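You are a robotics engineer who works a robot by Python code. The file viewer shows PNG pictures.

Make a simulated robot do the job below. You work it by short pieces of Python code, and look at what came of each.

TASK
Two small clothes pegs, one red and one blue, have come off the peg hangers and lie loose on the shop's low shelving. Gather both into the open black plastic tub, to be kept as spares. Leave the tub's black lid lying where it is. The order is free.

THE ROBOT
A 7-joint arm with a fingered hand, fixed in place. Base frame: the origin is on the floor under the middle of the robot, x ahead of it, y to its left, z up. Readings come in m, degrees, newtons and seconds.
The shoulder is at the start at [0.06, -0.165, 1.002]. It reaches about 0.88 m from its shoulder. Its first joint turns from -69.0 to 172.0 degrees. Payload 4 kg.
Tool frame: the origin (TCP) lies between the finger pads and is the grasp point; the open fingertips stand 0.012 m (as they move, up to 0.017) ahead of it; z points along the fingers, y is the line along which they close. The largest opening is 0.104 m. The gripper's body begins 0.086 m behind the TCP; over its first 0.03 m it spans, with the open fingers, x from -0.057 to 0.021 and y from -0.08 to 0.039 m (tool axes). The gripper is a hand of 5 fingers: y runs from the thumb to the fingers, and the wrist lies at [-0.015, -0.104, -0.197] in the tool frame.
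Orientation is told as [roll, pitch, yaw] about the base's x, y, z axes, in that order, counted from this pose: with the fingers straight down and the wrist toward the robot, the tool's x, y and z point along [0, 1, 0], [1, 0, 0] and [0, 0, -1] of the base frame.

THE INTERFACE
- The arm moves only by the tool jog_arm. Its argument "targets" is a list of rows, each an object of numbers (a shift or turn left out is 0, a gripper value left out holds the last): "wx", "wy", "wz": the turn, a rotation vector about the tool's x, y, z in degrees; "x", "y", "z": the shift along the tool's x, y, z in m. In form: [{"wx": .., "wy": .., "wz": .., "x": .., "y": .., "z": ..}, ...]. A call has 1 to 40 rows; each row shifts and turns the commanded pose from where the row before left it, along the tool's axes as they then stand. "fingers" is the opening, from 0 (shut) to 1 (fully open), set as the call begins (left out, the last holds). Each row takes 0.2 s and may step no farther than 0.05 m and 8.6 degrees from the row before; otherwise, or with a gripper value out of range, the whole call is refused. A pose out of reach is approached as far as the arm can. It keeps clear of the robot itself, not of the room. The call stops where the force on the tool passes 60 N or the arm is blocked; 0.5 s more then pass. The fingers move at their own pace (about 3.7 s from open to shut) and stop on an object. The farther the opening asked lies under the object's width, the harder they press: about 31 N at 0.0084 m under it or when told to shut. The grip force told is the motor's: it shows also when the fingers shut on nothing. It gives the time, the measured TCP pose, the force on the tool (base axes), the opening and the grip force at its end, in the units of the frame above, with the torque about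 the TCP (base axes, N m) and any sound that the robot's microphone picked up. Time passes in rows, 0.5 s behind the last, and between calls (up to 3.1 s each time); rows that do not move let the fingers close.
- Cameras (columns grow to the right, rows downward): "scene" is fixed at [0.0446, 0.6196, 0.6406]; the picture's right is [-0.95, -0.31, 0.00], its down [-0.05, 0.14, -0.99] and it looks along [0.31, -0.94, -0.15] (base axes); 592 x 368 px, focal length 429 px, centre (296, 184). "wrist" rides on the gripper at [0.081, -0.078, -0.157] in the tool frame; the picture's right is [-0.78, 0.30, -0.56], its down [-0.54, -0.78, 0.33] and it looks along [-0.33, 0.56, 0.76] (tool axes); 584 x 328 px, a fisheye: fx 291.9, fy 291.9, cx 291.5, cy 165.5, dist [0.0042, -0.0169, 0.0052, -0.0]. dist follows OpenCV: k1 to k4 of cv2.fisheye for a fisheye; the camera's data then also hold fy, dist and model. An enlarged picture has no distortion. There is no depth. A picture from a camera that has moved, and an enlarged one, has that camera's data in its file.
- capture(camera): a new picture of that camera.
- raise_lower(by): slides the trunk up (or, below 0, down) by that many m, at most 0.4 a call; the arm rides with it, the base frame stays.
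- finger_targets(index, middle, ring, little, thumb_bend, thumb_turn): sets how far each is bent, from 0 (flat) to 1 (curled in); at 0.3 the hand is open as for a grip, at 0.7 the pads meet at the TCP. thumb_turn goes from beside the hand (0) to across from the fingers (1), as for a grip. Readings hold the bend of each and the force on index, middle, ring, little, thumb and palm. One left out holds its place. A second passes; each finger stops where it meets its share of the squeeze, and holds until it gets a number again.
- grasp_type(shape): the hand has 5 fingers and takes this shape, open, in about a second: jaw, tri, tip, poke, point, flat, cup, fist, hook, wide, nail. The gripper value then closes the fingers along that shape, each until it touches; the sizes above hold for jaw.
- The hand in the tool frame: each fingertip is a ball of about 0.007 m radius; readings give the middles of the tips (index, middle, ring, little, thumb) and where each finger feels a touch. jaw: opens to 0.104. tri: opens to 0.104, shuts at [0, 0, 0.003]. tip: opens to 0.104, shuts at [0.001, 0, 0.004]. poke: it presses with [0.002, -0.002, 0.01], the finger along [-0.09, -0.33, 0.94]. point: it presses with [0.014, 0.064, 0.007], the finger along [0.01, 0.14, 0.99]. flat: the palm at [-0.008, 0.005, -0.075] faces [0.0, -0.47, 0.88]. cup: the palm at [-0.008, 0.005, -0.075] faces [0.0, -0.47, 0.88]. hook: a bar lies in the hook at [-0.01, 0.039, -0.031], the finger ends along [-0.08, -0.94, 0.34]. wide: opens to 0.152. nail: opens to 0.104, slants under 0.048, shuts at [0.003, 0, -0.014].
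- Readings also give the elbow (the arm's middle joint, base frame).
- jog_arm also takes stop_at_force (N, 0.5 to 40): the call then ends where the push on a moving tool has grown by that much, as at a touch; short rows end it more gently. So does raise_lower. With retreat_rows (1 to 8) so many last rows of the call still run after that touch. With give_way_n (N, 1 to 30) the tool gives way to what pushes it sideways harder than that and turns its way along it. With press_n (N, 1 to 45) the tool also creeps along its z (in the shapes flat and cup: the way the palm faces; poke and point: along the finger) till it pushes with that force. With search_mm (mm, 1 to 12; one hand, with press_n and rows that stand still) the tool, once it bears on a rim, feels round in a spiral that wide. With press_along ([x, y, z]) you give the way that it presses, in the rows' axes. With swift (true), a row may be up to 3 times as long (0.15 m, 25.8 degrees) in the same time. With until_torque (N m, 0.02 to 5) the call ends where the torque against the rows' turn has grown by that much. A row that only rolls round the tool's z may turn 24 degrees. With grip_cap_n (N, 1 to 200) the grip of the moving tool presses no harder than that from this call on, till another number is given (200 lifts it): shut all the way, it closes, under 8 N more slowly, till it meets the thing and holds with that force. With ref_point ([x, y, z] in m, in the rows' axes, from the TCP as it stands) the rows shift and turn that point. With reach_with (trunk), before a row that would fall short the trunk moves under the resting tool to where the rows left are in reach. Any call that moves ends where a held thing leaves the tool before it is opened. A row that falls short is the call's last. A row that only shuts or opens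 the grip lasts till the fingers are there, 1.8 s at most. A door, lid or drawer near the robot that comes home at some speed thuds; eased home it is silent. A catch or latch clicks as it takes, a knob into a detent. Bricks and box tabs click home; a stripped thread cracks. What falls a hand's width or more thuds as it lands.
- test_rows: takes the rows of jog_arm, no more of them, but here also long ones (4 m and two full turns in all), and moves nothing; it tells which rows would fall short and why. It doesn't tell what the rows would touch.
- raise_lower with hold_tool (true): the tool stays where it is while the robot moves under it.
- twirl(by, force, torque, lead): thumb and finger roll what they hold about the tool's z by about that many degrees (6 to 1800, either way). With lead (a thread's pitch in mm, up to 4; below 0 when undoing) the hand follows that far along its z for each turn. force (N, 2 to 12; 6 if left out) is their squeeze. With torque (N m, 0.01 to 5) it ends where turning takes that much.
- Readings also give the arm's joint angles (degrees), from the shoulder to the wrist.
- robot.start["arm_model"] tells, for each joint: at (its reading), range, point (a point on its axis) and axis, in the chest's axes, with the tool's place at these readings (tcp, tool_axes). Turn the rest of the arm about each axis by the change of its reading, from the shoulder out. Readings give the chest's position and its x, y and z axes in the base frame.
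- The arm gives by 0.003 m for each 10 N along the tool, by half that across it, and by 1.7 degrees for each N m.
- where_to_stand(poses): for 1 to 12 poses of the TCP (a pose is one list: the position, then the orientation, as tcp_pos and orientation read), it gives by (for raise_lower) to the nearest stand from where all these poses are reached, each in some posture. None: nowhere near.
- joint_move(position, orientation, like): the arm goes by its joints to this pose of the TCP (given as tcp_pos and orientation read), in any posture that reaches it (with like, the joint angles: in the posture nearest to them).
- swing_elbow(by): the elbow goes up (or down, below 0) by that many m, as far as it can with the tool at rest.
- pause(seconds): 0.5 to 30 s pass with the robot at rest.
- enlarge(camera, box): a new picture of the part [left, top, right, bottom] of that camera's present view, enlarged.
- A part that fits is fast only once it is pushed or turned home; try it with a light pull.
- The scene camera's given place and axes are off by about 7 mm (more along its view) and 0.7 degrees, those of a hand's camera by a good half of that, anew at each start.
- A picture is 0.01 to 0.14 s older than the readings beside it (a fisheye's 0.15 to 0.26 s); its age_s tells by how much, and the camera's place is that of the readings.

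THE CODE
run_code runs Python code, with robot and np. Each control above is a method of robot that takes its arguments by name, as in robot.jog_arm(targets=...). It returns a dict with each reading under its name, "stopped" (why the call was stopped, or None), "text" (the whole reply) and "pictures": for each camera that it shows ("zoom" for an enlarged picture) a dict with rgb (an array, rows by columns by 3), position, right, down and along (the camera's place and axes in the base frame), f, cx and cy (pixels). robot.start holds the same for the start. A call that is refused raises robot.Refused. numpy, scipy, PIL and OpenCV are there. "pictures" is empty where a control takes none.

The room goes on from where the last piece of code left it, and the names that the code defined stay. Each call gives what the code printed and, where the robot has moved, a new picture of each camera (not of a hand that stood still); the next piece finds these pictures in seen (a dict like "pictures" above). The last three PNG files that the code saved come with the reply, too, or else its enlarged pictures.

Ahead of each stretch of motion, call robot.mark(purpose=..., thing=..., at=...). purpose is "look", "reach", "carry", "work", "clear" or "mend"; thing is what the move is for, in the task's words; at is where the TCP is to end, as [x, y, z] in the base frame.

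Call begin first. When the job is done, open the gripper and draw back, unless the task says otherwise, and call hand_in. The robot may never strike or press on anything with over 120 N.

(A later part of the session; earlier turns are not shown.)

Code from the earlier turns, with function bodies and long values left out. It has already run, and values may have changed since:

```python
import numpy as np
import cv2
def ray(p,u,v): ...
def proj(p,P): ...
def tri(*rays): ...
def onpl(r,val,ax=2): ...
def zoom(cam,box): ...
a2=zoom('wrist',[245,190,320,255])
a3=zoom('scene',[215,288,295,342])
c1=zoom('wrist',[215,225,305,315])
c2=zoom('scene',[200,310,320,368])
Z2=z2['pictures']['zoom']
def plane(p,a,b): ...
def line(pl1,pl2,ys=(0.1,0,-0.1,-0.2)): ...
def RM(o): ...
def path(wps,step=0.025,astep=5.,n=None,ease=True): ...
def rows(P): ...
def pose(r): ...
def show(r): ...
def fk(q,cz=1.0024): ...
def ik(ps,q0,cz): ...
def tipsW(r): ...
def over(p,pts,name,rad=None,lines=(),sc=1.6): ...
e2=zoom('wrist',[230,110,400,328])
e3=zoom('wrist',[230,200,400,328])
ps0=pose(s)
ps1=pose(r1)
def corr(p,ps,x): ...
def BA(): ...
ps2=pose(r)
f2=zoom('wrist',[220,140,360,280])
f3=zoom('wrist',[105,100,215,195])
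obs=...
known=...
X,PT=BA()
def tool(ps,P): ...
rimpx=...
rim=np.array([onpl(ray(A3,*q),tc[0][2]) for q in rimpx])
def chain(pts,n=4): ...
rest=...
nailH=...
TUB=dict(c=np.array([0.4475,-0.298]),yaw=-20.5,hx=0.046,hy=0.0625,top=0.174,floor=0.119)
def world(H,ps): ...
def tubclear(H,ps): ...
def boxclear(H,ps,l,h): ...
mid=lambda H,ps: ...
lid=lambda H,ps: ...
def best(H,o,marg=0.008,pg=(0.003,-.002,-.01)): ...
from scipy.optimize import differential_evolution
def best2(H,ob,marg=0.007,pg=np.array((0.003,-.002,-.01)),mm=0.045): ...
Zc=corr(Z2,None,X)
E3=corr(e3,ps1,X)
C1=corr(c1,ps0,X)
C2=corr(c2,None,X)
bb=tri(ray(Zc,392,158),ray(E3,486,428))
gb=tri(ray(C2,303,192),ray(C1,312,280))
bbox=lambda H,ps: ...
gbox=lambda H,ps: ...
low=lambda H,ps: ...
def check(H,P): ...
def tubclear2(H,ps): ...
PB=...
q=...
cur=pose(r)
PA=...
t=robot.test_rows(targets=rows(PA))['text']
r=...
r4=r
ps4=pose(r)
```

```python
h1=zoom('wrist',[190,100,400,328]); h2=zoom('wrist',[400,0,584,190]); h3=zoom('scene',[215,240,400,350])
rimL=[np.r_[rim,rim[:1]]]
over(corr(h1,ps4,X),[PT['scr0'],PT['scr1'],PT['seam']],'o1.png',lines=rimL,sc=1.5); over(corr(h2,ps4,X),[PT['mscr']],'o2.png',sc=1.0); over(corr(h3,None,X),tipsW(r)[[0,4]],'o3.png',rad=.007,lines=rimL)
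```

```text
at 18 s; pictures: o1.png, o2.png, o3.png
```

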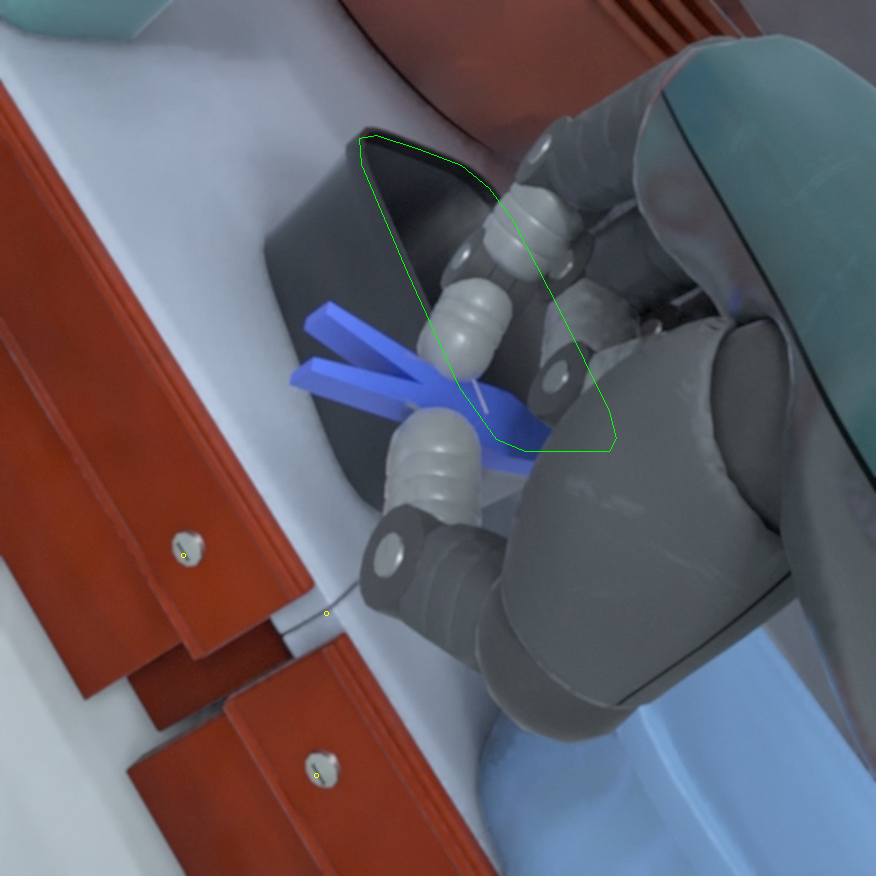

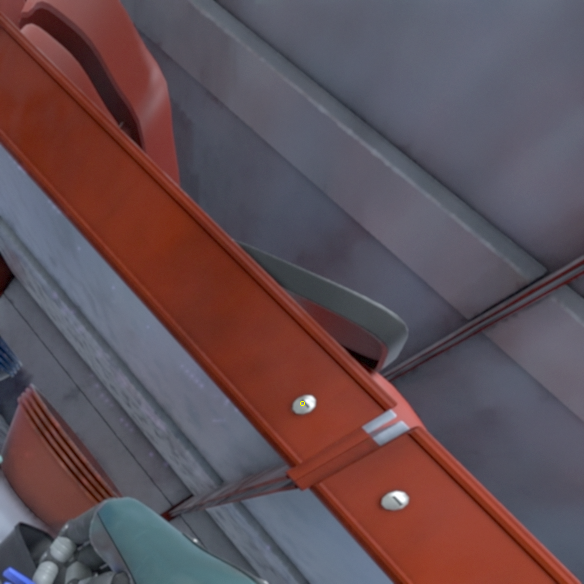

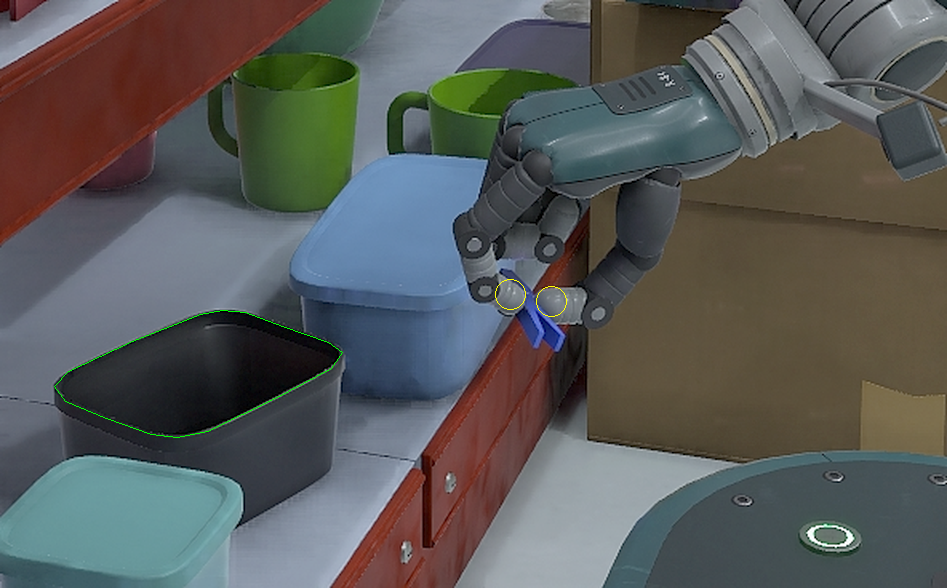

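```python
obs+=[('scr0',h1,ps4,(188/1.5,549/1.5),.5),('scr1',h1,ps4,(322/1.5,770/1.5),.5),('mscr',h2,ps4,(304,404),.5)]
t4=tipsW(r4)
known+=[(t4[0],h3,None,(511/1.6,294/1.6),.6),(t4[4],h3,None,(551/1.6,302/1.6),.6)]
X,PT=BA()
A3=corr(a3,None,X);H1=corr(h1,ps4,X)
for z in (0.172,0.174,0.176,0.178):
    rm=np.array([onpl(ray(A3,*q),z) for q in rimpx]);print(z,[ (proj(H1,p)*1.5).round() for p in rm[1:7]])
print(tri(ray(A3,479,125),ray(corr(e3,ps1,X),418,361)))
```

```text
cost 18.81703888588272 [-0.0054 -0.0012 -0.0044 -0.0008 -0.0031 -0.0003 -0.0035 -0.0003  0.0018
  0.002   0.0084 -0.0032]
bbb [ 0.386  -0.0822  0.4379] [0.001  0.0013 0.0013]
bbt [ 0.3858 -0.0811  0.4466] [0.0007 0.0007 0.0011]
bfb [ 0.3748 -0.0822  0.4378] [0.0009 0.0013 0.0013]
bft [ 0.3748 -0.0811  0.4464] [0.0006 0.0007 0.0011]
mscr [ 0.3481 -0.3136  0.4089] [0.0008 0.0007 0.0007]
rbt [0.3861 0.008  0.4463] [0.0006 0.0006 0.0008]
rft [0.3747 0.008  0.4466] [0.0006 0.0006 0.0008]
rn [ 0.38   -0.0464  0.4465] [0.0006 0.0006 0.001 ]
rnf [ 0.3772 -0.0464  0.4466] [0.0006 0.0006 0.001 ]
scr0 [ 0.3488 -0.3126  0.0903] [0.0009 0.0006 0.001 ]
scr1 [ 0.3489 -0.3847  0.0898] [0.001  0.0007 0.001 ]
seam [ 0.355  -0.349   0.1173] [0.0015 0.0038 0.0037]
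tlc [ 0.4201 -0.0343  0.4481] [0.0012 0.0008 0.0016]
tuc [ 0.4211 -0.0321  0.49  ] [0.0013 0.0008 0.0014]
0.172 [array([468., 179.]), array([427., 163.]), array([384., 150.]), array([368., 153.]), array([370., 180.]), array([417., 289.])]
0.174 [array([465., 169.]), array([424., 153.]), array([380., 139.]), array([364., 141.]), array([366., 167.]), array([412., 276.])]
0.176 [array([461., 159.]), array([420., 142.]), array([376., 127.]), array([360., 129.]), array([362., 155.]), array([407., 263.])]
0.178 [array([458., 149.]), array([416., 131.]), array([372., 116.]), array([355., 117.]), array([357., 143.]), array([403., 250.])]
(array([ 0.3888, -0.3362,  0.1752]), [np.float64(0.0003336233651499081), np.float64(0.00033362336514992425)])
at 18 s; pictures: none, as the robot has not moved
```

```python
rim=np.array([onpl(ray(A3,*q),0.1755) for q in rimpx]);rimL=[np.r_[rim,rim[:1]]]
(cx,cy),(w1,w2),ang=cv2.minAreaRect((rim[:,:2]*1000).astype(np.float32));print(cx,cy,w1,w2,ang)
TUB.update(c=np.array([cx,cy])/1000,top=0.1755,floor=0.121)
REL=best2(nailH,[(-8.01,-8),(-25.01,-25),(37,37.01)])
cur=pose(r)
PB=path([cur,[0.38,-0.303,0.207,-8,-27,37],[0.448,-0.290,0.199,-8,-27,37],[0.464,-0.286,0.18,-8,-26,37]],step=0.025)
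check(nailH,PB)
t=robot.test_rows(targets=rows(np.r_[PB,[REL]]))['text'];print(t)
if t.startswith('every row'):
    robot.mark(purpose='carry',thing='blue clothes peg',at=[float(v) for v in REL[:3]])
    r=robot.jog_arm(targets=rows(PB)); show(r)
def look(sb=[215,255,335,345],wb=[190,110,400,320]):
    a=zoom('scene',sb); b=zoom('wrist',wb)
    over(corr(a,None,X),[],'o1.png',lines=rimL); over(corr(b,pose(r),X),[],'o2.png',lines=rimL,sc=1.3)
    return a,b
i1,i2=look()
```

```text
447.2010803222656 -295.6138916015625 125.21683502197266 96.90152740478516 68.5413589477539
[  0.4694  -0.2873   0.1467  -8.0077 -25.0045  37.0062] peg [ 0.4622 -0.2874  0.1544] 0.007 0.0621
[  0.298  -0.318   0.211  -7.8   -24.8    36.8  ] [0.079, 0.12, 0.074, 0.14] 0.0785
[  0.311  -0.316   0.211  -7.847 -25.32   36.847] [0.074, 0.116, 0.068, 0.135] 0.0779
[  0.329  -0.312   0.21   -7.908 -25.988  36.908] [0.071, 0.113, 0.063, 0.13] 0.0638
[  0.35   -0.309   0.209  -7.966 -26.621  36.966] [0.071, 0.112, 0.061, 0.122] 0.0486
[  0.374  -0.304   0.207  -7.998 -26.981  36.998] [0.07, 0.111, 0.053, 0.115] 0.0381
[  0.399  -0.3     0.206  -8.    -27.     37.   ] [0.055, 0.102, 0.055, 0.11] 0.0262
[  0.423  -0.295   0.204  -8.    -27.     37.   ] [0.037, 0.095, 0.058, 0.105] 0.0143
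[  0.443  -0.291   0.2    -8.    -27.     37.   ] [0.026, 0.089, 0.061, 0.101] 0.0135
[  0.456  -0.288   0.192  -8.    -26.675  37.   ] [0.026, 0.088, 0.061, 0.098] 0.015
[  0.464  -0.286   0.18   -8.    -26.     37.   ] [0.033, 0.092, 0.06, 0.096] 0.015
every row is in reach
fingertips at the last pose, as now bent (base frame): [[0.468, -0.281, 0.162], [0.448, -0.303, 0.198], [0.453, -0.319, 0.206], [0.457, -0.33, 0.211], [0.453, -0.294, 0.155]]
{'stopped': None, 'time': 20.1, 'tcp_pos': [0.4629, -0.285, 0.1804], 'orientation': [-8.1, -26.0, 37.3], 'ft_force': [0.1, 0.8, 0.3], 'ft_torque': [0.03, 0.03, 0.02], 'width': 0.0055, 'finger_force': 4.7, 'shape': 'nail', 'bend': [0.75, 1.0, 1.0, 1.0, 0.5, 1.0], 'finger forces': [4.0, 0.1, 0.0, 0.1, 4.1, 0.0], 'fingertips': [[0.0044, 0.0077, -0.0137], [-0.0075, -0.0027, -0.0568], [-0.0255, -0.0044, -0.0642], [-0.0373, -0.0056, -0.0691], [0.0022, -0.0127, -0.0144]], 'touch': [[0.0004, 0.0018, -0.0099], None, None, None, [0.002, -0.0068, -0.0117]], 'joint angles': [-3.8, 53.2, -33.3, 81.3, -10.0, 15.9, 44.4], 'elbow': [0.0633, -0.43, 0.5078], "joints allow a turn about the tool's z of": [100.0, -240.0], 'trunk travel left (down, up)': [-0.217, 0.693], 'chest position': [0.0013, -0.0032, 0.7224]}
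at 20 s; pictures: scene, wrist, o1.png, o2.png
```

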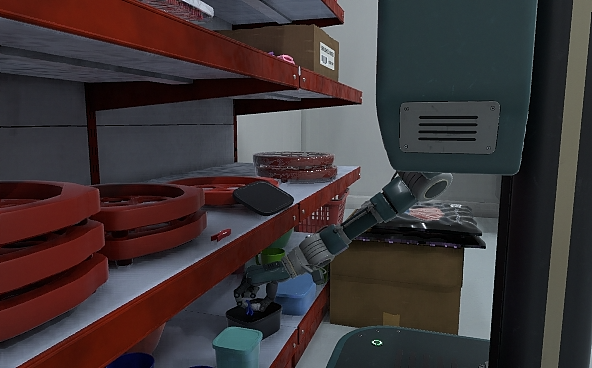

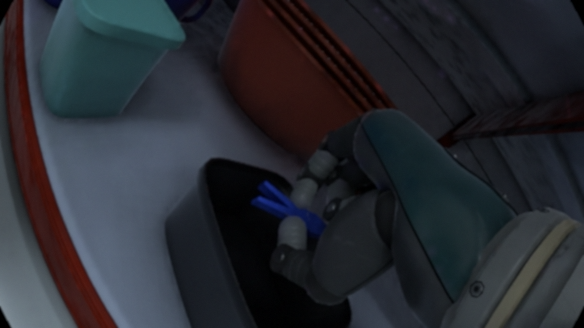

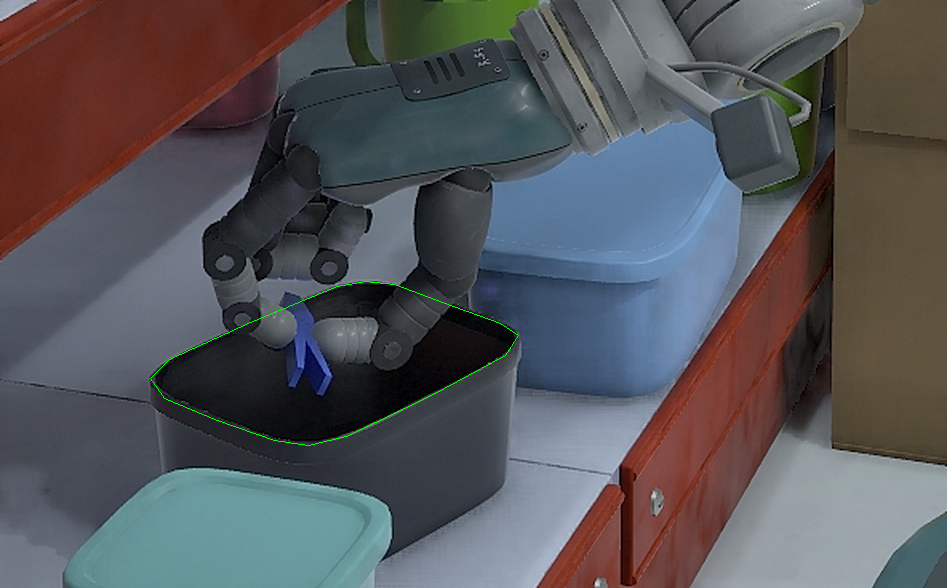

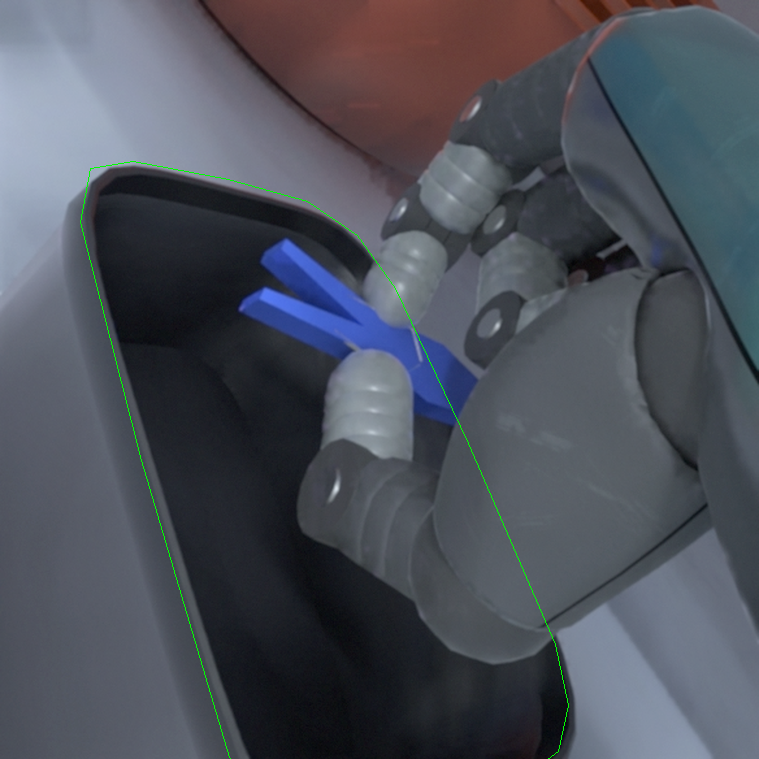

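```python
P=path([pose(r),[0.469,-0.288,0.146,-8,-25,37]],n=4)
r=robot.jog_arm(targets=rows(P)); show(r)
if r['stopped'] is None:
    robot.mark(purpose='clear',thing='blue clothes peg',at=[0.469,-0.288,0.146])
    r=robot.jog_arm(targets=[dict(z=0)],fingers=0.185); show(r)
i1,i2=look()
```

```text
{'stopped': None, 'time': 21.4, 'tcp_pos': [0.4693, -0.288, 0.1456], 'orientation': [-7.9, -24.9, 36.7], 'ft_force': [-0.5, -0.2, 1.0], 'ft_torque': [0.0, 0.0, -0.02], 'width': 0.0055, 'finger_force': 4.9, 'shape': 'nail', 'bend': [0.75, 1.0, 1.0, 1.0, 0.5, 1.0], 'finger forces': [4.1, 0.0, 0.0, 0.1, 4.1, 0.1], 'fingertips': [[0.0044, 0.0077, -0.0137], [-0.0075, -0.0027, -0.0568], [-0.0255, -0.0044, -0.0642], [-0.0373, -0.0056, -0.0691], [0.0022, -0.0127, -0.0144]], 'touch': [[0.0012, 0.002, -0.0095], None, None, None, [0.0026, -0.0072, -0.0116]], 'joint angles': [0.2, 48.8, -36.0, 72.7, -11.5, 18.8, 43.5], 'elbow': [0.0793, -0.4129, 0.4912], "joints allow a turn about the tool's z of": [90.0, -240.0], 'trunk travel left (down, up)': [-0.217, 0.693], 'chest position': [0.0013, -0.0031, 0.7224]}
{'stopped': None, 'time': 23.4, 'tcp_pos': [0.4697, -0.2889, 0.1454], 'orientation': [-7.9, -24.8, 36.7], 'ft_force': [-0.1, 0.5, -0.1], 'mean force': [0.1, -0.14, 0.2], 'ft_torque': [0.02, 0.0, 0.03], 'width': 0.0192, 'finger_force': 0.0, 'shape': 'nail', 'bend': [0.72, 0.93, 0.95, 0.96, 0.5, 1.0], 'finger forces': [0.0, 0.0, 0.0, 0.0, 0.0, 0.0], 'fingertips': [[0.0031, 0.017, -0.0135], [-0.0086, -0.0034, -0.0469], [-0.0249, -0.0066, -0.0567], [-0.0356, -0.0073, -0.0623], [0.0031, -0.0178, -0.0152]], 'joint angles': [0.3, 48.8, -36.1, 72.5, -11.5, 18.9, 43.6], 'elbow': [0.0771, -0.4117, 0.4908], "joints allow a turn about the tool's z of": [100.0, -240.0], 'trunk travel left (down, up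)': [-0.217, 0.693], 'chest position': [0.0013, -0.0031, 0.7224]}
at 23 s; pictures: scene, wrist, o1.png, o2.png
```

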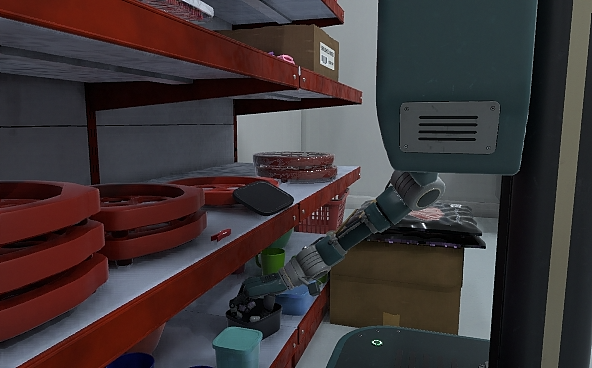

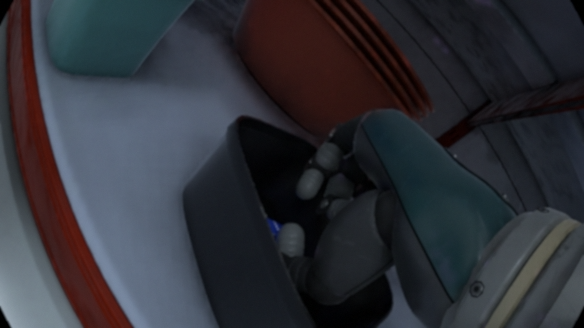

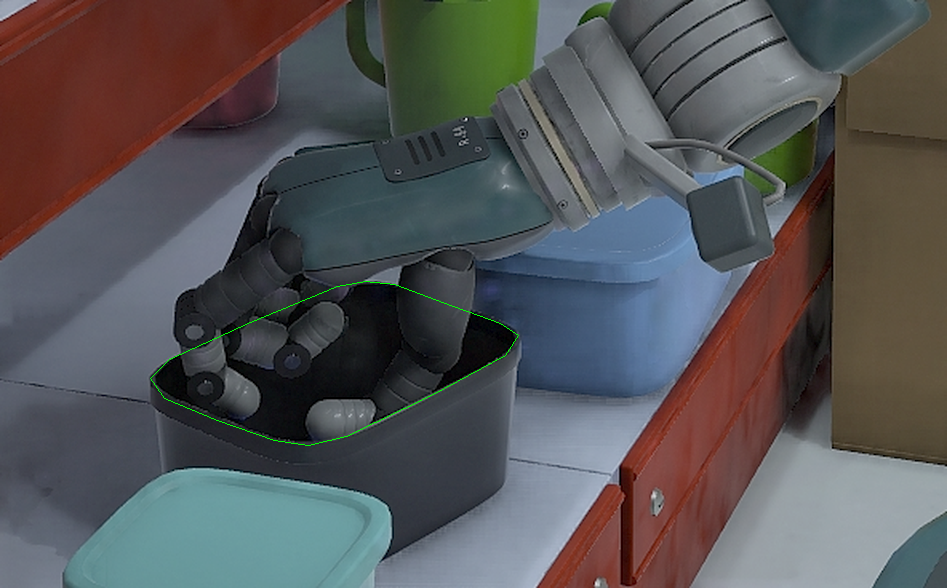

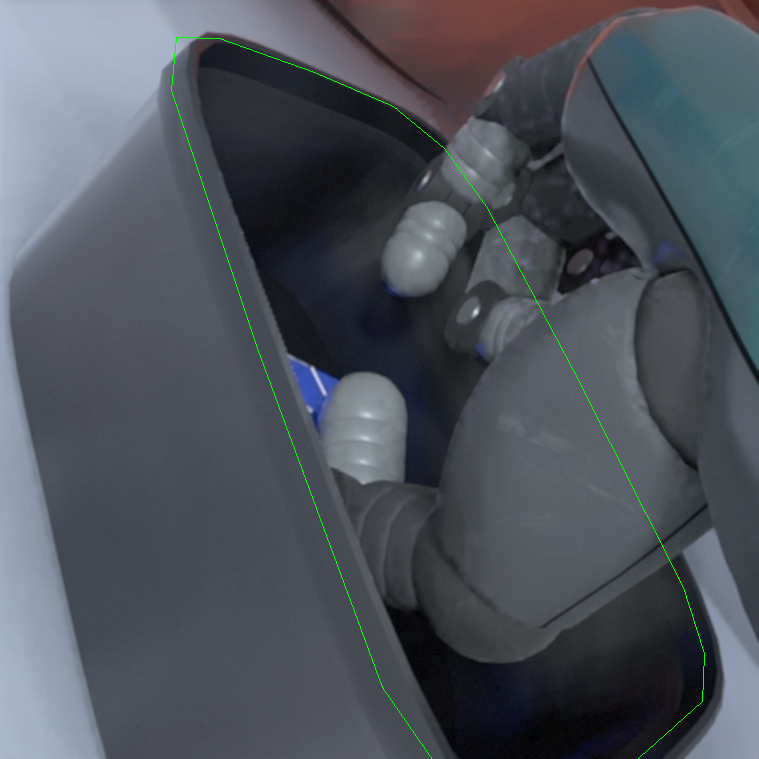

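```python
tipH=np.concatenate([chain([(.001,.019,.005,.007),(.002,.024,-.010,.008),(.003,.031,-.035,.009),(.005,.034,-.08,.011)],6),
 chain([(.001,-.019,.005,.008),(.001,-.028,-.016,.011),(.001,-.03,-.05,.012),(0,-.027,-.073,.018),(0,-.024,-.096,.017)]),rest])
poly=np.array([(0.43,0.167),(0.405,0.115),(0.396,0.07),(0.3975,0.033),(0.405,0.003),(0.4115,-0.014),(0.42,-0.0348),(0.449,-0.051),(0.487,-0.065),(0.54,-0.074),(0.66,-0.03),(0.66,0.17)],np.float32)*1000
def tray(H,ps):
    W,rr=world(H,ps)
    sd=np.array([-cv2.pointPolygonTest(poly,(float(w[0]*1000),float(w[1]*1000)),True)/1000 for w in W])
    dz=np.maximum(np.maximum(W[:,2]-.52,.448-W[:,2]),0)
    d=np.where(dz>0,np.hypot(np.maximum(sd,0),dz),sd)-rr
    return d.min()
upper=lambda H,ps: boxclear(H,ps,[.342,-1,.705],[1,1,.76])
F3=corr(f3,ps2,X)
print([onpl(ray(F3,*q),PT['rn'][2]) for q in [(375,305),(333,365),(283,290),(495,417)]])
for o in [(0,0,0),(20,0,0),(20,-5,0),(20,-5,-5),(25,-5,-5),(25,-3,-8),(22,-5,-8),(25,-5,-10),(30,-4,-5),(25,0,-10)]:
    ps=np.r_[np.array([0.380,-0.022,0.4455])-RM(o)@[.001,0,.005],o]
    print(o,ps[:3],round(tray(tipH,ps),4),round(mid(rest,ps),4),round(upper(tipH,ps),3),round(lid(tipH,ps),3))
PC=path([pose(r),[0.464,-0.287,0.18,-8,-26,37],[0.448,-0.290,0.199,-8,-27,37],[0.38,-0.298,0.209,-6,-25,34],[0.275,-0.29,0.22,0,-18,22]],step=0.028)
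check(nailH,PC)
print(robot.test_rows(targets=rows(PC))['text'])
```

```text
[array([ 0.3856, -0.0237,  0.4465]), array([ 0.3745, -0.024 ,  0.4465]), array([ 0.3804, -0.0129,  0.4465]), array([ 0.38  , -0.0463,  0.4465])]
(0, 0, 0) [ 0.38   -0.023   0.4505] -0.0096 0.0325 0.045 0.103
(20, 0, 0) [ 0.38   -0.0246  0.4499] -0.001 0.0252 0.05 0.074
(20, -5, 0) [ 0.3796 -0.0246  0.4498] 0.0022 0.0274 0.068 0.075
(20, -5, -5) [ 0.3794 -0.0246  0.4498] 0.0041 0.0274 0.067 0.074
(25, -5, -5) [ 0.3794 -0.025   0.4496] 0.0055 0.0238 0.067 0.066
(25, -3, -8) [ 0.3794 -0.025   0.4496] 0.0057 0.0229 0.06 0.065
(22, -5, -8) [ 0.3792 -0.0247  0.4497] 0.006 0.026 0.066 0.07
(25, -5, -10) [ 0.3791 -0.0249  0.4496] 0.0079 0.0238 0.066 0.065
(30, -4, -5) [ 0.3794 -0.0253  0.4493] 0.0064 0.0195 0.065 0.057
(25, 0, -10) [ 0.3795 -0.025   0.4496] 0.0052 0.0215 0.051 0.063
[  0.47   -0.289   0.145  -7.9   -24.8    36.7  ] [0.063, 0.118, 0.035, 0.099] 0.0055
[  0.469  -0.287   0.16   -7.956 -25.233  36.867] [0.05, 0.107, 0.047, 0.098] 0.009
[  0.465  -0.287   0.177  -7.999 -25.872  36.996] [0.036, 0.094, 0.058, 0.097] 0.015
[  0.453  -0.289   0.196  -8.    -26.876  37.   ] [0.025, 0.087, 0.061, 0.1] 0.0151
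[  0.433  -0.293   0.203  -7.795 -26.801  36.708] [0.03, 0.09, 0.06, 0.103] 0.0135
[  0.406  -0.296   0.206  -6.979 -25.997  35.516] [0.046, 0.095, 0.059, 0.107] 0.0244
[  0.378  -0.298   0.209  -5.939 -24.936  33.9  ] [0.061, 0.102, 0.061, 0.108] 0.0391
[  0.353  -0.298   0.212  -4.807 -23.692  31.874] [0.068, 0.108, 0.073, 0.11] 0.0504
[  0.328  -0.297   0.215  -3.511 -22.195  29.325] [0.067, 0.107, 0.078, 0.115] 0.0681
[  0.306  -0.295   0.217  -2.181 -20.62   26.592] [0.07, 0.11, 0.088, 0.12] 0.0868
[  0.288  -0.292   0.219  -0.962 -19.158  24.034] [0.076, 0.114, 0.1, 0.124] 0.0913
[  0.275  -0.29    0.22   -0.    -18.     22.   ] [0.082, 0.119, 0.109, 0.127] 0.0934
every row is in reach
fingertips at the last pose, as now bent (base frame): [[0.285, -0.283, 0.239], [0.261, -0.305, 0.263], [0.262, -0.323, 0.271], [0.264, -0.334, 0.276], [0.254, -0.296, 0.228]]
at 23 s; pictures: scene, wrist
```

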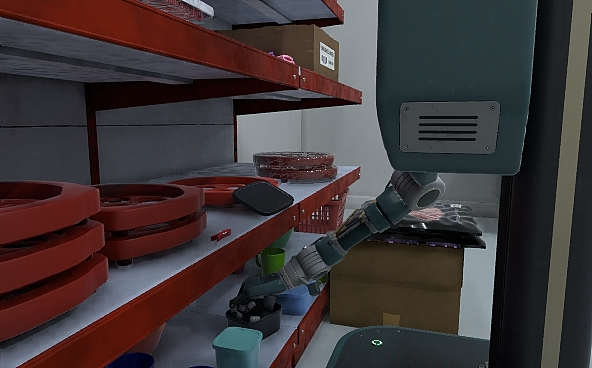

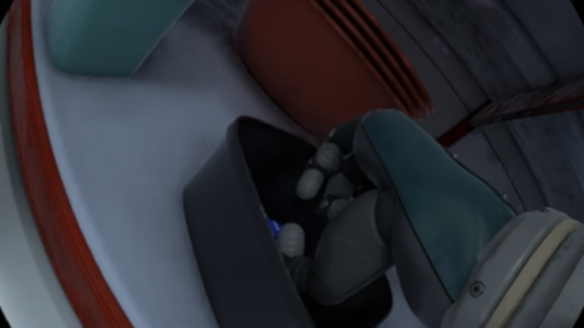

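```python
robot.mark(purpose='clear',thing='blue clothes peg',at=[0.275,-0.29,0.22])
r=robot.jog_arm(targets=rows(PC)); show(r)
assert r['stopped'] is None and np.linalg.norm(pose(r)[:3]-PC[-1][:3])<0.006
robot.mark(purpose='reach',thing='red clothes peg',at=[0.379,-0.026,0.45])
r=robot.raise_lower(by=0.26); show(r)
assert r['stopped'] is None
r=robot.grasp_type(shape='tip')
PD=path([pose(r),[0.295,-0.18,0.48,12,-13,9],[0.335,-0.085,0.476,23,-8,-3],[0.370,-0.037,0.466,28,-6,-8]],n=14)
print([round(min(float(f(tipH,ps)) for ps in PD),3) for f in (mid,lid,tray,upper)])
t=robot.test_rows(targets=rows(PD))['text'];print(t)
if t.startswith('every row'):
    r=robot.jog_arm(targets=rows(PD),fingers=0.215); show(r)
r5=r;ps5=pose(r)
j1=zoom('scene',[170,165,290,255]); j2=zoom('wrist',[200,90,400,290])
over(corr(j1,None,X),tipsW(r)[[0,4]],'o1.png',0.007); over(corr(j2,ps5,X),tipsW(r)[[0,4]],'o2.png',0.007,sc=1.3,lines=[[PT['rbt'],PT['rn'],PT['rft']]])
```

```text
{'stopped': None, 'time': 26.7, 'tcp_pos': [0.2755, -0.2906, 0.219], 'orientation': [-0.2, -18.3, 22.2], 'ft_force': [0.0, 0.4, -0.2], 'ft_torque': [0.01, 0.01, -0.01], 'width': 0.0193, 'finger_force': 0.0, 'shape': 'nail', 'bend': [0.72, 0.93, 0.95, 0.96, 0.5, 1.0], 'finger forces': [0.0, 0.0, 0.0, 0.1, 0.0, 0.0], 'fingertips': [[0.0031, 0.017, -0.0135], [-0.0086, -0.0034, -0.0469], [-0.025, -0.0063, -0.0549], [-0.0356, -0.0073, -0.0623], [0.0022, -0.0175, -0.0151]], 'joint angles': [-55.1, 51.2, 2.6, 111.3, -0.2, 4.0, 35.7], 'elbow': [-0.1044, -0.4297, 0.5847], "joints allow a turn about the tool's z of": [70.0, -230.0], 'trunk travel left (down, up)': [-0.217, 0.693], 'chest position': [-0.0004, -0.0031, 0.7215]}
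{'stopped': None, 'time': 30.4, 'tcp_pos': [0.2741, -0.2909, 0.4796], 'orientation': [-0.2, -18.3, 22.2], 'ft_force': [0.2, 0.6, 0.5], 'ft_torque': [-0.03, -0.01, 0.02], 'width': 0.0193, 'finger_force': 0.0, 'shape': 'nail', 'bend': [0.72, 0.93, 0.95, 0.96, 0.5, 1.0], 'finger forces': [0.0, 0.0, 0.0, 0.1, 0.1, 0.0], 'fingertips': [[0.0031, 0.017, -0.0135], [-0.0086, -0.0034, -0.0469], [-0.025, -0.0063, -0.0549], [-0.0356, -0.0073, -0.0623], [0.0022, -0.0175, -0.0151]], 'joint angles': [-55.1, 51.2, 2.4, 111.5, 2.5, 3.7, 33.0], 'elbow': [-0.1037, -0.43, 0.8423], 'trunk travel left (down, up)': [-0.477, 0.433], 'chest position': [-0.0008, -0.0045, 0.9816]}
[0.014, 0.015, 0.021, 0.064]
every row is in reach
fingertips at the last pose, as now bent (base frame): [[0.429, -0.043, 0.471], [0.359, -0.064, 0.503], [0.354, -0.082, 0.502], [0.351, -0.095, 0.503], [0.313, -0.026, 0.459]]
{'stopped': None, 'time': 34.7, 'tcp_pos': [0.3714, -0.0368, 0.4663], 'orientation': [27.7, -5.9, -7.9], 'ft_force': [-0.1, 0.1, 1.0], 'ft_torque': [-0.01, -0.07, 0.0], 'width': 0.0189, 'finger_force': 0.2, 'shape': 'tip', 'bend': [0.61, 0.93, 0.95, 0.96, 0.63, 1.0], 'finger forces': [0.0, 0.0, 0.0, 0.0, 0.1, 0.1], 'fingertips': [[-0.0001, 0.0173, 0.0033], [-0.0091, -0.0033, -0.0476], [-0.025, -0.0063, -0.0549], [-0.0368, -0.0076, -0.0621], [0.0002, -0.0191, 0.0024]], 'joint angles': [-22.6, 17.3, -21.5, 111.8, 0.0, -34.5, 45.7], 'elbow': [-0.0472, -0.2593, 0.6727], "joints allow a turn about the tool's z of": [30.0, -310.0], 'trunk travel left (down, up)': [-0.477, 0.433], 'chest position': [0.0007, -0.0005, 0.9819]}
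at 35 s; pictures: scene, wrist, o1.png, o2.png
```

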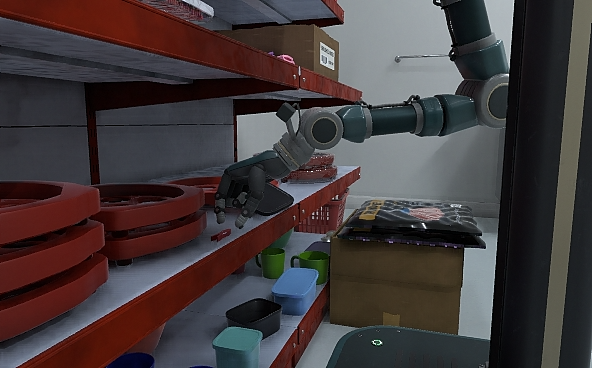

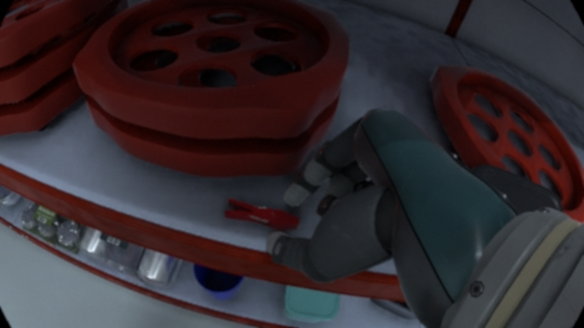

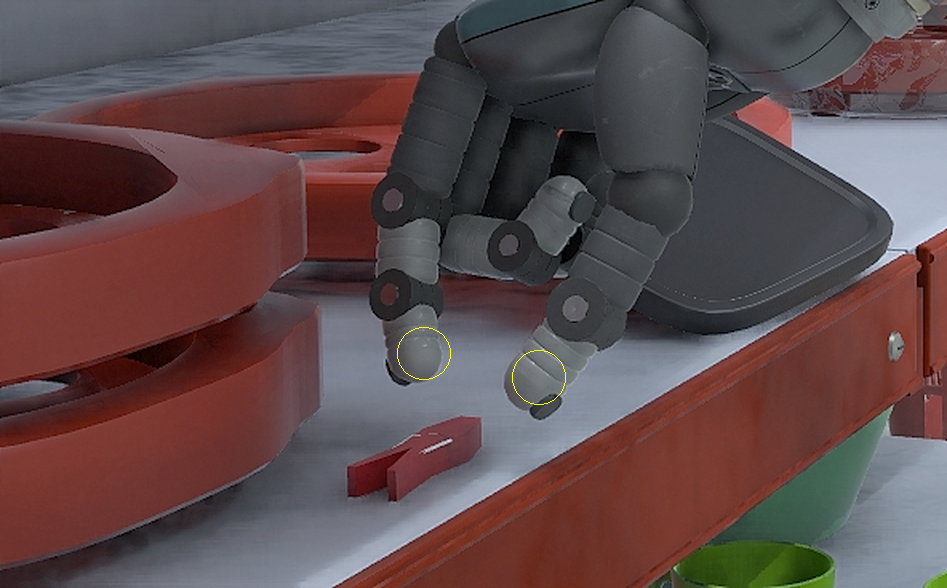

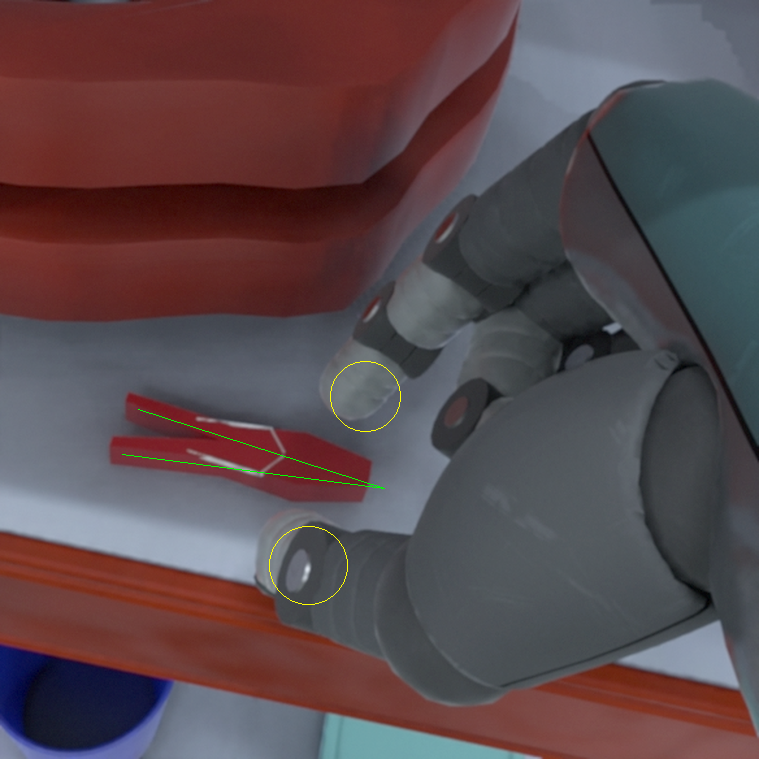

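```python
for p,ps in [(a2,ps0),(e2,ps1),(f2,ps2),(h1,ps4),(j2,ps5)]:
    R=RM(ps[3:]);print(tool(ps,p['position']),R.T@p['along'],R.T@p['right'])
j3=zoom('wrist',[210,150,330,270]); J3=corr(j3,ps5,X)
over(J3,tipsW(r)[[0,4]],'o1.png',0.007,sc=1.3,lines=[[PT['rbt'],PT['rn'],PT['rft']]])
j4=zoom('scene',[200,195,265,245]); J4=corr(j4,None,X)
over(J4,tipsW(r)[[0,4]],'o2.png',0.007)
J1=corr(j1,None,X);R=RM(ps5[3:])
def ontool(rr,ps,xt):
    R=RM(ps[3:]);return onpl((R.T@(rr[0]-ps[:3]),R.T@rr[1]),xt,0)
for n,q,xt in [('tip',(417,355),0),('pip',(391,200),.011),('dip',(389,294),.009),('mcp',(458,40),.005),('mid dip',(509,244),-.002),('th tip',(533,379),0),('th dip',(575,308),.011),('th ip',(650,205),.0)]:
    print(n,ontool(ray(J1,q[0]/1.6,q[1]/1.6),ps5,xt))
```

```text
[ 0.0819 -0.0781 -0.1581] [-0.3347  0.556   0.7608] [-0.7747  0.2971 -0.5581]
[ 0.0815 -0.0766 -0.1586] [-0.3326  0.555   0.7624] [-0.7764  0.2977 -0.5555]
[ 0.0828 -0.0773 -0.1573] [-0.3333  0.555   0.7622] [-0.7777  0.2951 -0.5551]
[ 0.0831 -0.0769 -0.1581] [-0.3328  0.5562  0.7614] [-0.7768  0.296  -0.5559]
[ 0.0837 -0.0765 -0.1565] [-0.3313  0.5577  0.761 ] [-0.7768  0.2965 -0.5556]
tip [0.     0.0192 0.0041]
pip [ 0.011   0.0359 -0.0334]
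dip [ 0.009   0.0279 -0.0087]
mcp [ 0.005   0.0367 -0.0824]
mid dip [-0.002   0.0042 -0.031 ]
th tip [ 0.     -0.0173  0.0031]
th dip [ 0.011  -0.0292 -0.0157]
th ip [-0.     -0.0346 -0.0488]
at 35 s; pictures: o1.png, o2.png
```

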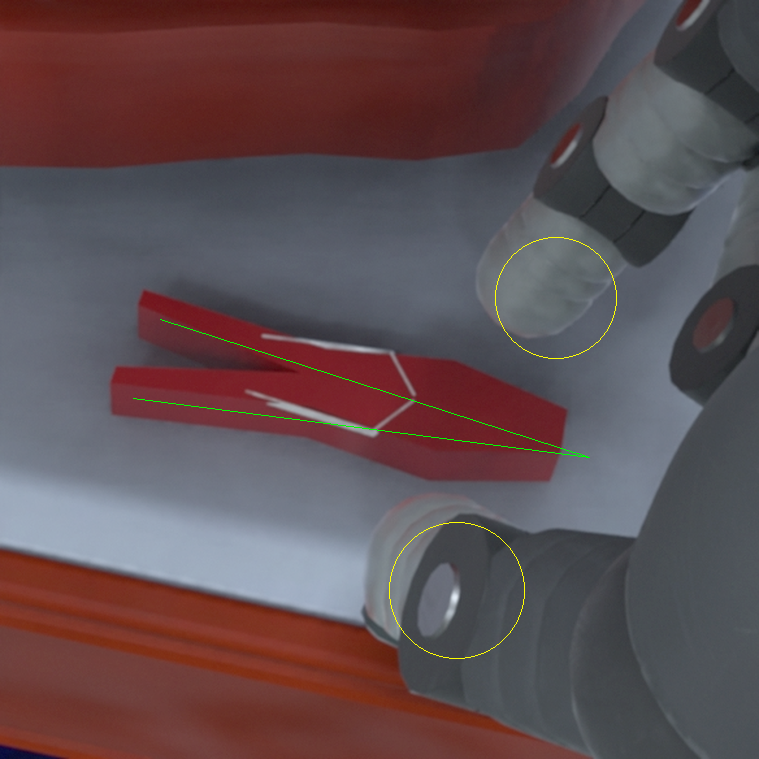

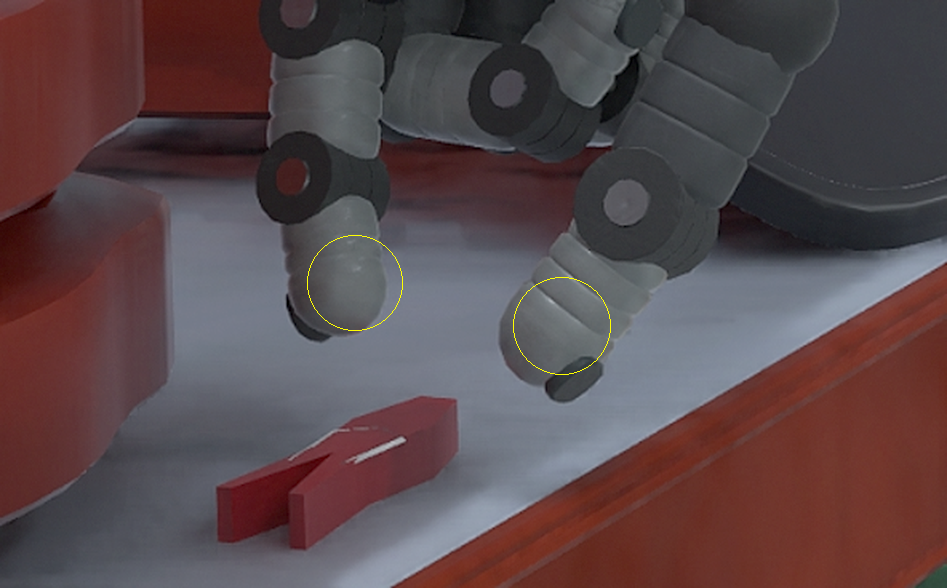

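```python
def T2(a,b): return tri(ray(J4,a[0]/1.6,a[1]/1.6),ray(J3,b[0]/1.3,b[1]/1.3))
ti=T2((338,288),(537,280));tt=T2((552,334),(437,568));p1=T2((345,429),(392,351));p2=T2((406,439),(376,433))
print(ti,tt,p1,p2,tipsW(r)[[0,4]],sep='\n')
tipH=np.concatenate([chain([(0,.0175,.0035,.007),(.001,.0262,-.0095,.008),(.003,.0345,-.034,.009),(.005,.035,-.082,.009)],8),
 chain([(0,-.019,.0025,.009),(.001,-.030,-.016,.011),(.001,-.035,-.049,.012),(0,-.029,-.073,.017),(0,-.024,-.096,.017)]),rest])
for o in [(28,0,-8),(33,0,-8),(35,-1,-8),(35,0,-10),(38,-1,-8),(35,-1,-5)]:
    ps=np.r_[np.array([0.3802,-0.023,0.4468])-RM(o)@[0,-.0008,.003],o]
    print(o,ps[:3],round(tray(tipH,ps),4),round(mid(rest,ps),4),round(upper(tipH,ps),3),round(lid(tipH,ps),3))
```

```text
(array([ 0.3906, -0.0353,  0.4649]), [np.float64(0.00023452615358586948), np.float64(0.0002345261535858634)])
(array([ 0.3543, -0.0307,  0.4619]), [np.float64(0.0007814579265501274), np.float64(0.0007814579265500561)])
(array([ 0.3847, -0.0211,  0.4486]), [np.float64(0.0023834371488751513), np.float64(0.0023834371488750117)])
(array([ 0.3745, -0.0213,  0.4475]), [np.float64(0.0018956447774541732), np.float64(0.0018956447774540707)])
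[[ 0.3889 -0.0378  0.4651]
 [ 0.353  -0.0329  0.4623]]
(28, 0, -8) [ 0.3808 -0.0245  0.4494] 0.0011 0.0192 0.052 0.06
(33, 0, -8) [ 0.3808 -0.0247  0.4493] 0.0028 0.0151 0.054 0.053
(35, -1, -8) [ 0.3807 -0.0248  0.4493] 0.0036 0.0132 0.058 0.051
(35, 0, -10) [ 0.3807 -0.0248  0.4493] 0.0043 0.0129 0.056 0.051
(38, -1, -8) [ 0.3807 -0.0249  0.4492] 0.0042 0.0099 0.06 0.046
(35, -1, -5) [ 0.3808 -0.0248  0.4493] 0.002 0.0132 0.058 0.05
at 35 s; pictures: none, as the robot has not moved
```

```python
o=[35,0,-9]
G=np.r_[np.array([0.3772,-0.0232,0.4485])-RM(o)@[0,-.0008,.003],o]
P=path([pose(r),G+[-0.0005,-0.002,0.008,-1,-1,0],G],n=6)
print([round(float(tray(tipH,ps)),4) for ps in P])
robot.mark(purpose='reach',thing='red clothes peg',at=[float(v) for v in G[:3]])
r=robot.jog_arm(targets=rows(P),stop_at_force=3); show(r)
def look2():
    a=zoom('scene',[190,200,260,252]); b=zoom('wrist',[220,130,370,280])
    over(corr(a,None,X),[],'o1.png'); over(corr(b,pose(r),X),[],'o2.png',sc=1.3)
    return a,b
k1,k2=look2(); print(tipsW(r)[[0,4]])
```

```text
[0.0175, 0.0159, 0.0136, 0.0113, 0.0092, 0.0075, 0.0065]
{'stopped': None, 'time': 36.5, 'tcp_pos': [0.3782, -0.0234, 0.4515], 'orientation': [35.2, 0.0, -9.2], 'ft_force': [0.3, 0.9, 0.8], 'ft_torque': [-0.01, 0.0, -0.01], 'width': 0.0189, 'finger_force': 0.1, 'shape': 'tip', 'bend': [0.61, 0.93, 0.95, 0.96, 0.63, 1.0], 'finger forces': [0.0, 0.1, 0.0, 0.0, 0.1, 0.0], 'fingertips': [[-0.0001, 0.0173, 0.0033], [-0.0091, -0.0033, -0.0476], [-0.025, -0.0063, -0.0549], [-0.0368, -0.0076, -0.0621], [0.0002, -0.0191, 0.0024]], 'joint angles': [-18.6, 19.6, -23.3, 106.6, 10.9, -32.3, 47.7], 'elbow': [-0.0253, -0.2704, 0.6712], "joints allow a turn about the tool's z of": [30.0, -310.0], 'trunk travel left (down, up)': [-0.477, 0.433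], 'chest position': [0.0008, -0.0006, 0.9819]}
[[ 0.3956 -0.0244  0.4487]
 [ 0.3596 -0.0188  0.4497]]
at 36 s; pictures: scene, wrist, o1.png, o2.png
```

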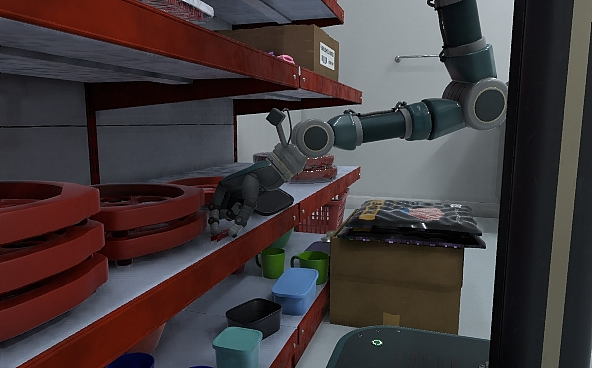

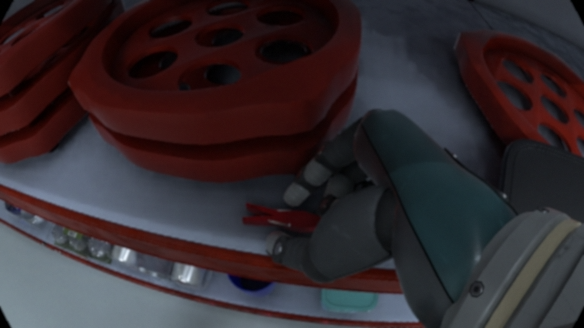

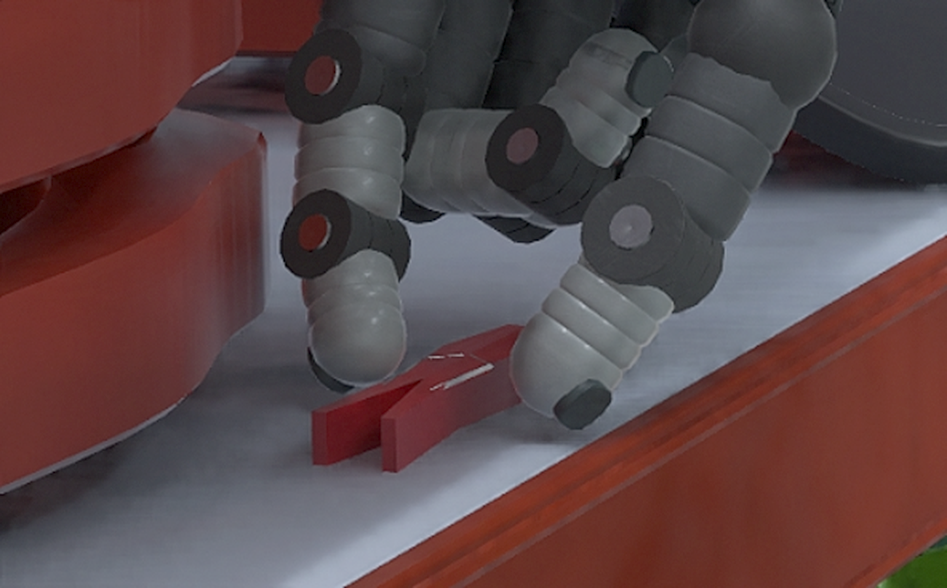

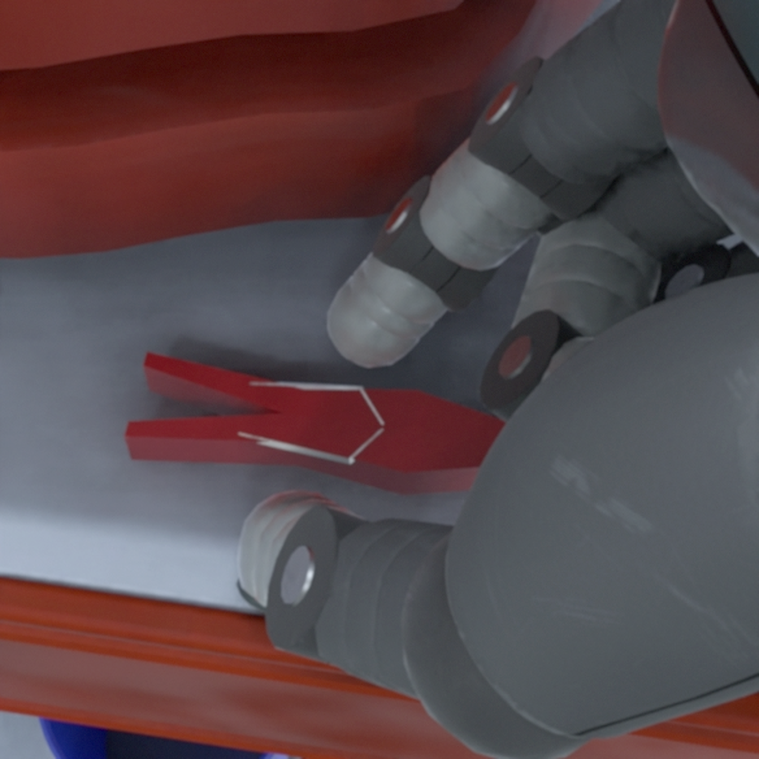

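```python
dn=[float(v) for v in RM(pose(r)[3:]).T@[0,0,-1]]
r=robot.jog_arm(targets=[dict(z=0)]*3,press_n=2.5,press_along=dn); show(r)
r=robot.jog_arm(targets=[dict(z=0)]*3,fingers=0,grip_cap_n=5,press_n=2.5,press_along=dn); show(r)
k1,k2=look2(); print(tipsW(r)[[0,4]])
```

```text
{'stopped': None, 'time': 37.6, 'tcp_pos': [0.3783, -0.0242, 0.4501], 'orientation': [35.3, -0.1, -9.2], 'ft_force': [0.0, 0.2, 2.7], 'mean force': [-0.27, -0.32, 2.11], 'ft_torque': [0.03, -0.05, 0.01], 'width': 0.022, 'finger_force': 0.1, 'shape': 'tip', 'bend': [0.61, 0.93, 0.95, 0.96, 0.6, 1.0], 'finger forces': [1.8, 0.1, 0.0, 0.1, 1.3, 0.0], 'fingertips': [[0.0001, 0.0178, 0.0037], [-0.0091, -0.0033, -0.0476], [-0.025, -0.0063, -0.0549], [-0.0368, -0.0076, -0.0621], [0.0005, -0.02, 0.0038]], 'touch': [[-0.0051, 0.0191, 0.0126], None, None, None, [-0.0049, -0.0209, 0.0106]], 'joint angles': [-18.6, 19.5, -23.3, 106.3, 10.9, -32.0, 47.6], 'elbow': [-0.0253, -0.2704, 0.6712], "joints allow a turn about the tool's z of": [30.0, -310.0], 'trunk travel left (down, up)': [-0.477, 0.433], 'chest position': [0.0005, -0.0006, 0.9819]}
{'stopped': None, 'time': 39.5, 'tcp_pos': [0.3781, -0.024, 0.4496], 'orientation': [35.4, 0.1, -9.2], 'ft_force': [0.1, -0.5, 2.7], 'mean force': [-0.17, 0.06, 2.01], 'ft_torque': [0.06, 0.03, 0.0], 'width': 0.0028, 'finger_force': 5.1, 'shape': 'tip', 'bend': [0.67, 0.97, 0.99, 1.0, 0.67, 1.0], 'finger forces': [4.4, 0.0, 0.1, 0.0, 5.2, 0.0], 'fingertips': [[0.0014, 0.0085, 0.005], [-0.0092, -0.0025, -0.0542], [-0.0251, -0.0061, -0.0613], [-0.0364, -0.0066, -0.0669], [0.0013, -0.013, 0.0029]], 'touch': [[-0.0005, 0.0035, 0.0055], None, None, None, [-0.0011, -0.0082, 0.0059]], 'joint angles': [-18.6, 19.7, -23.3, 106.4, 11.3, -32.0, 47.6], 'elbow': [-0.0262, -0.2722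, 0.6691], "joints allow a turn about the tool's z of": [30.0, -310.0], 'trunk travel left (down, up)': [-0.477, 0.433], 'chest position': [0.0006, -0.0005, 0.9819]}
[[ 0.3871 -0.0214  0.4463]
 [ 0.3657 -0.0192  0.448 ]]
at 39 s; pictures: scene, wrist, o1.png, o2.png
```

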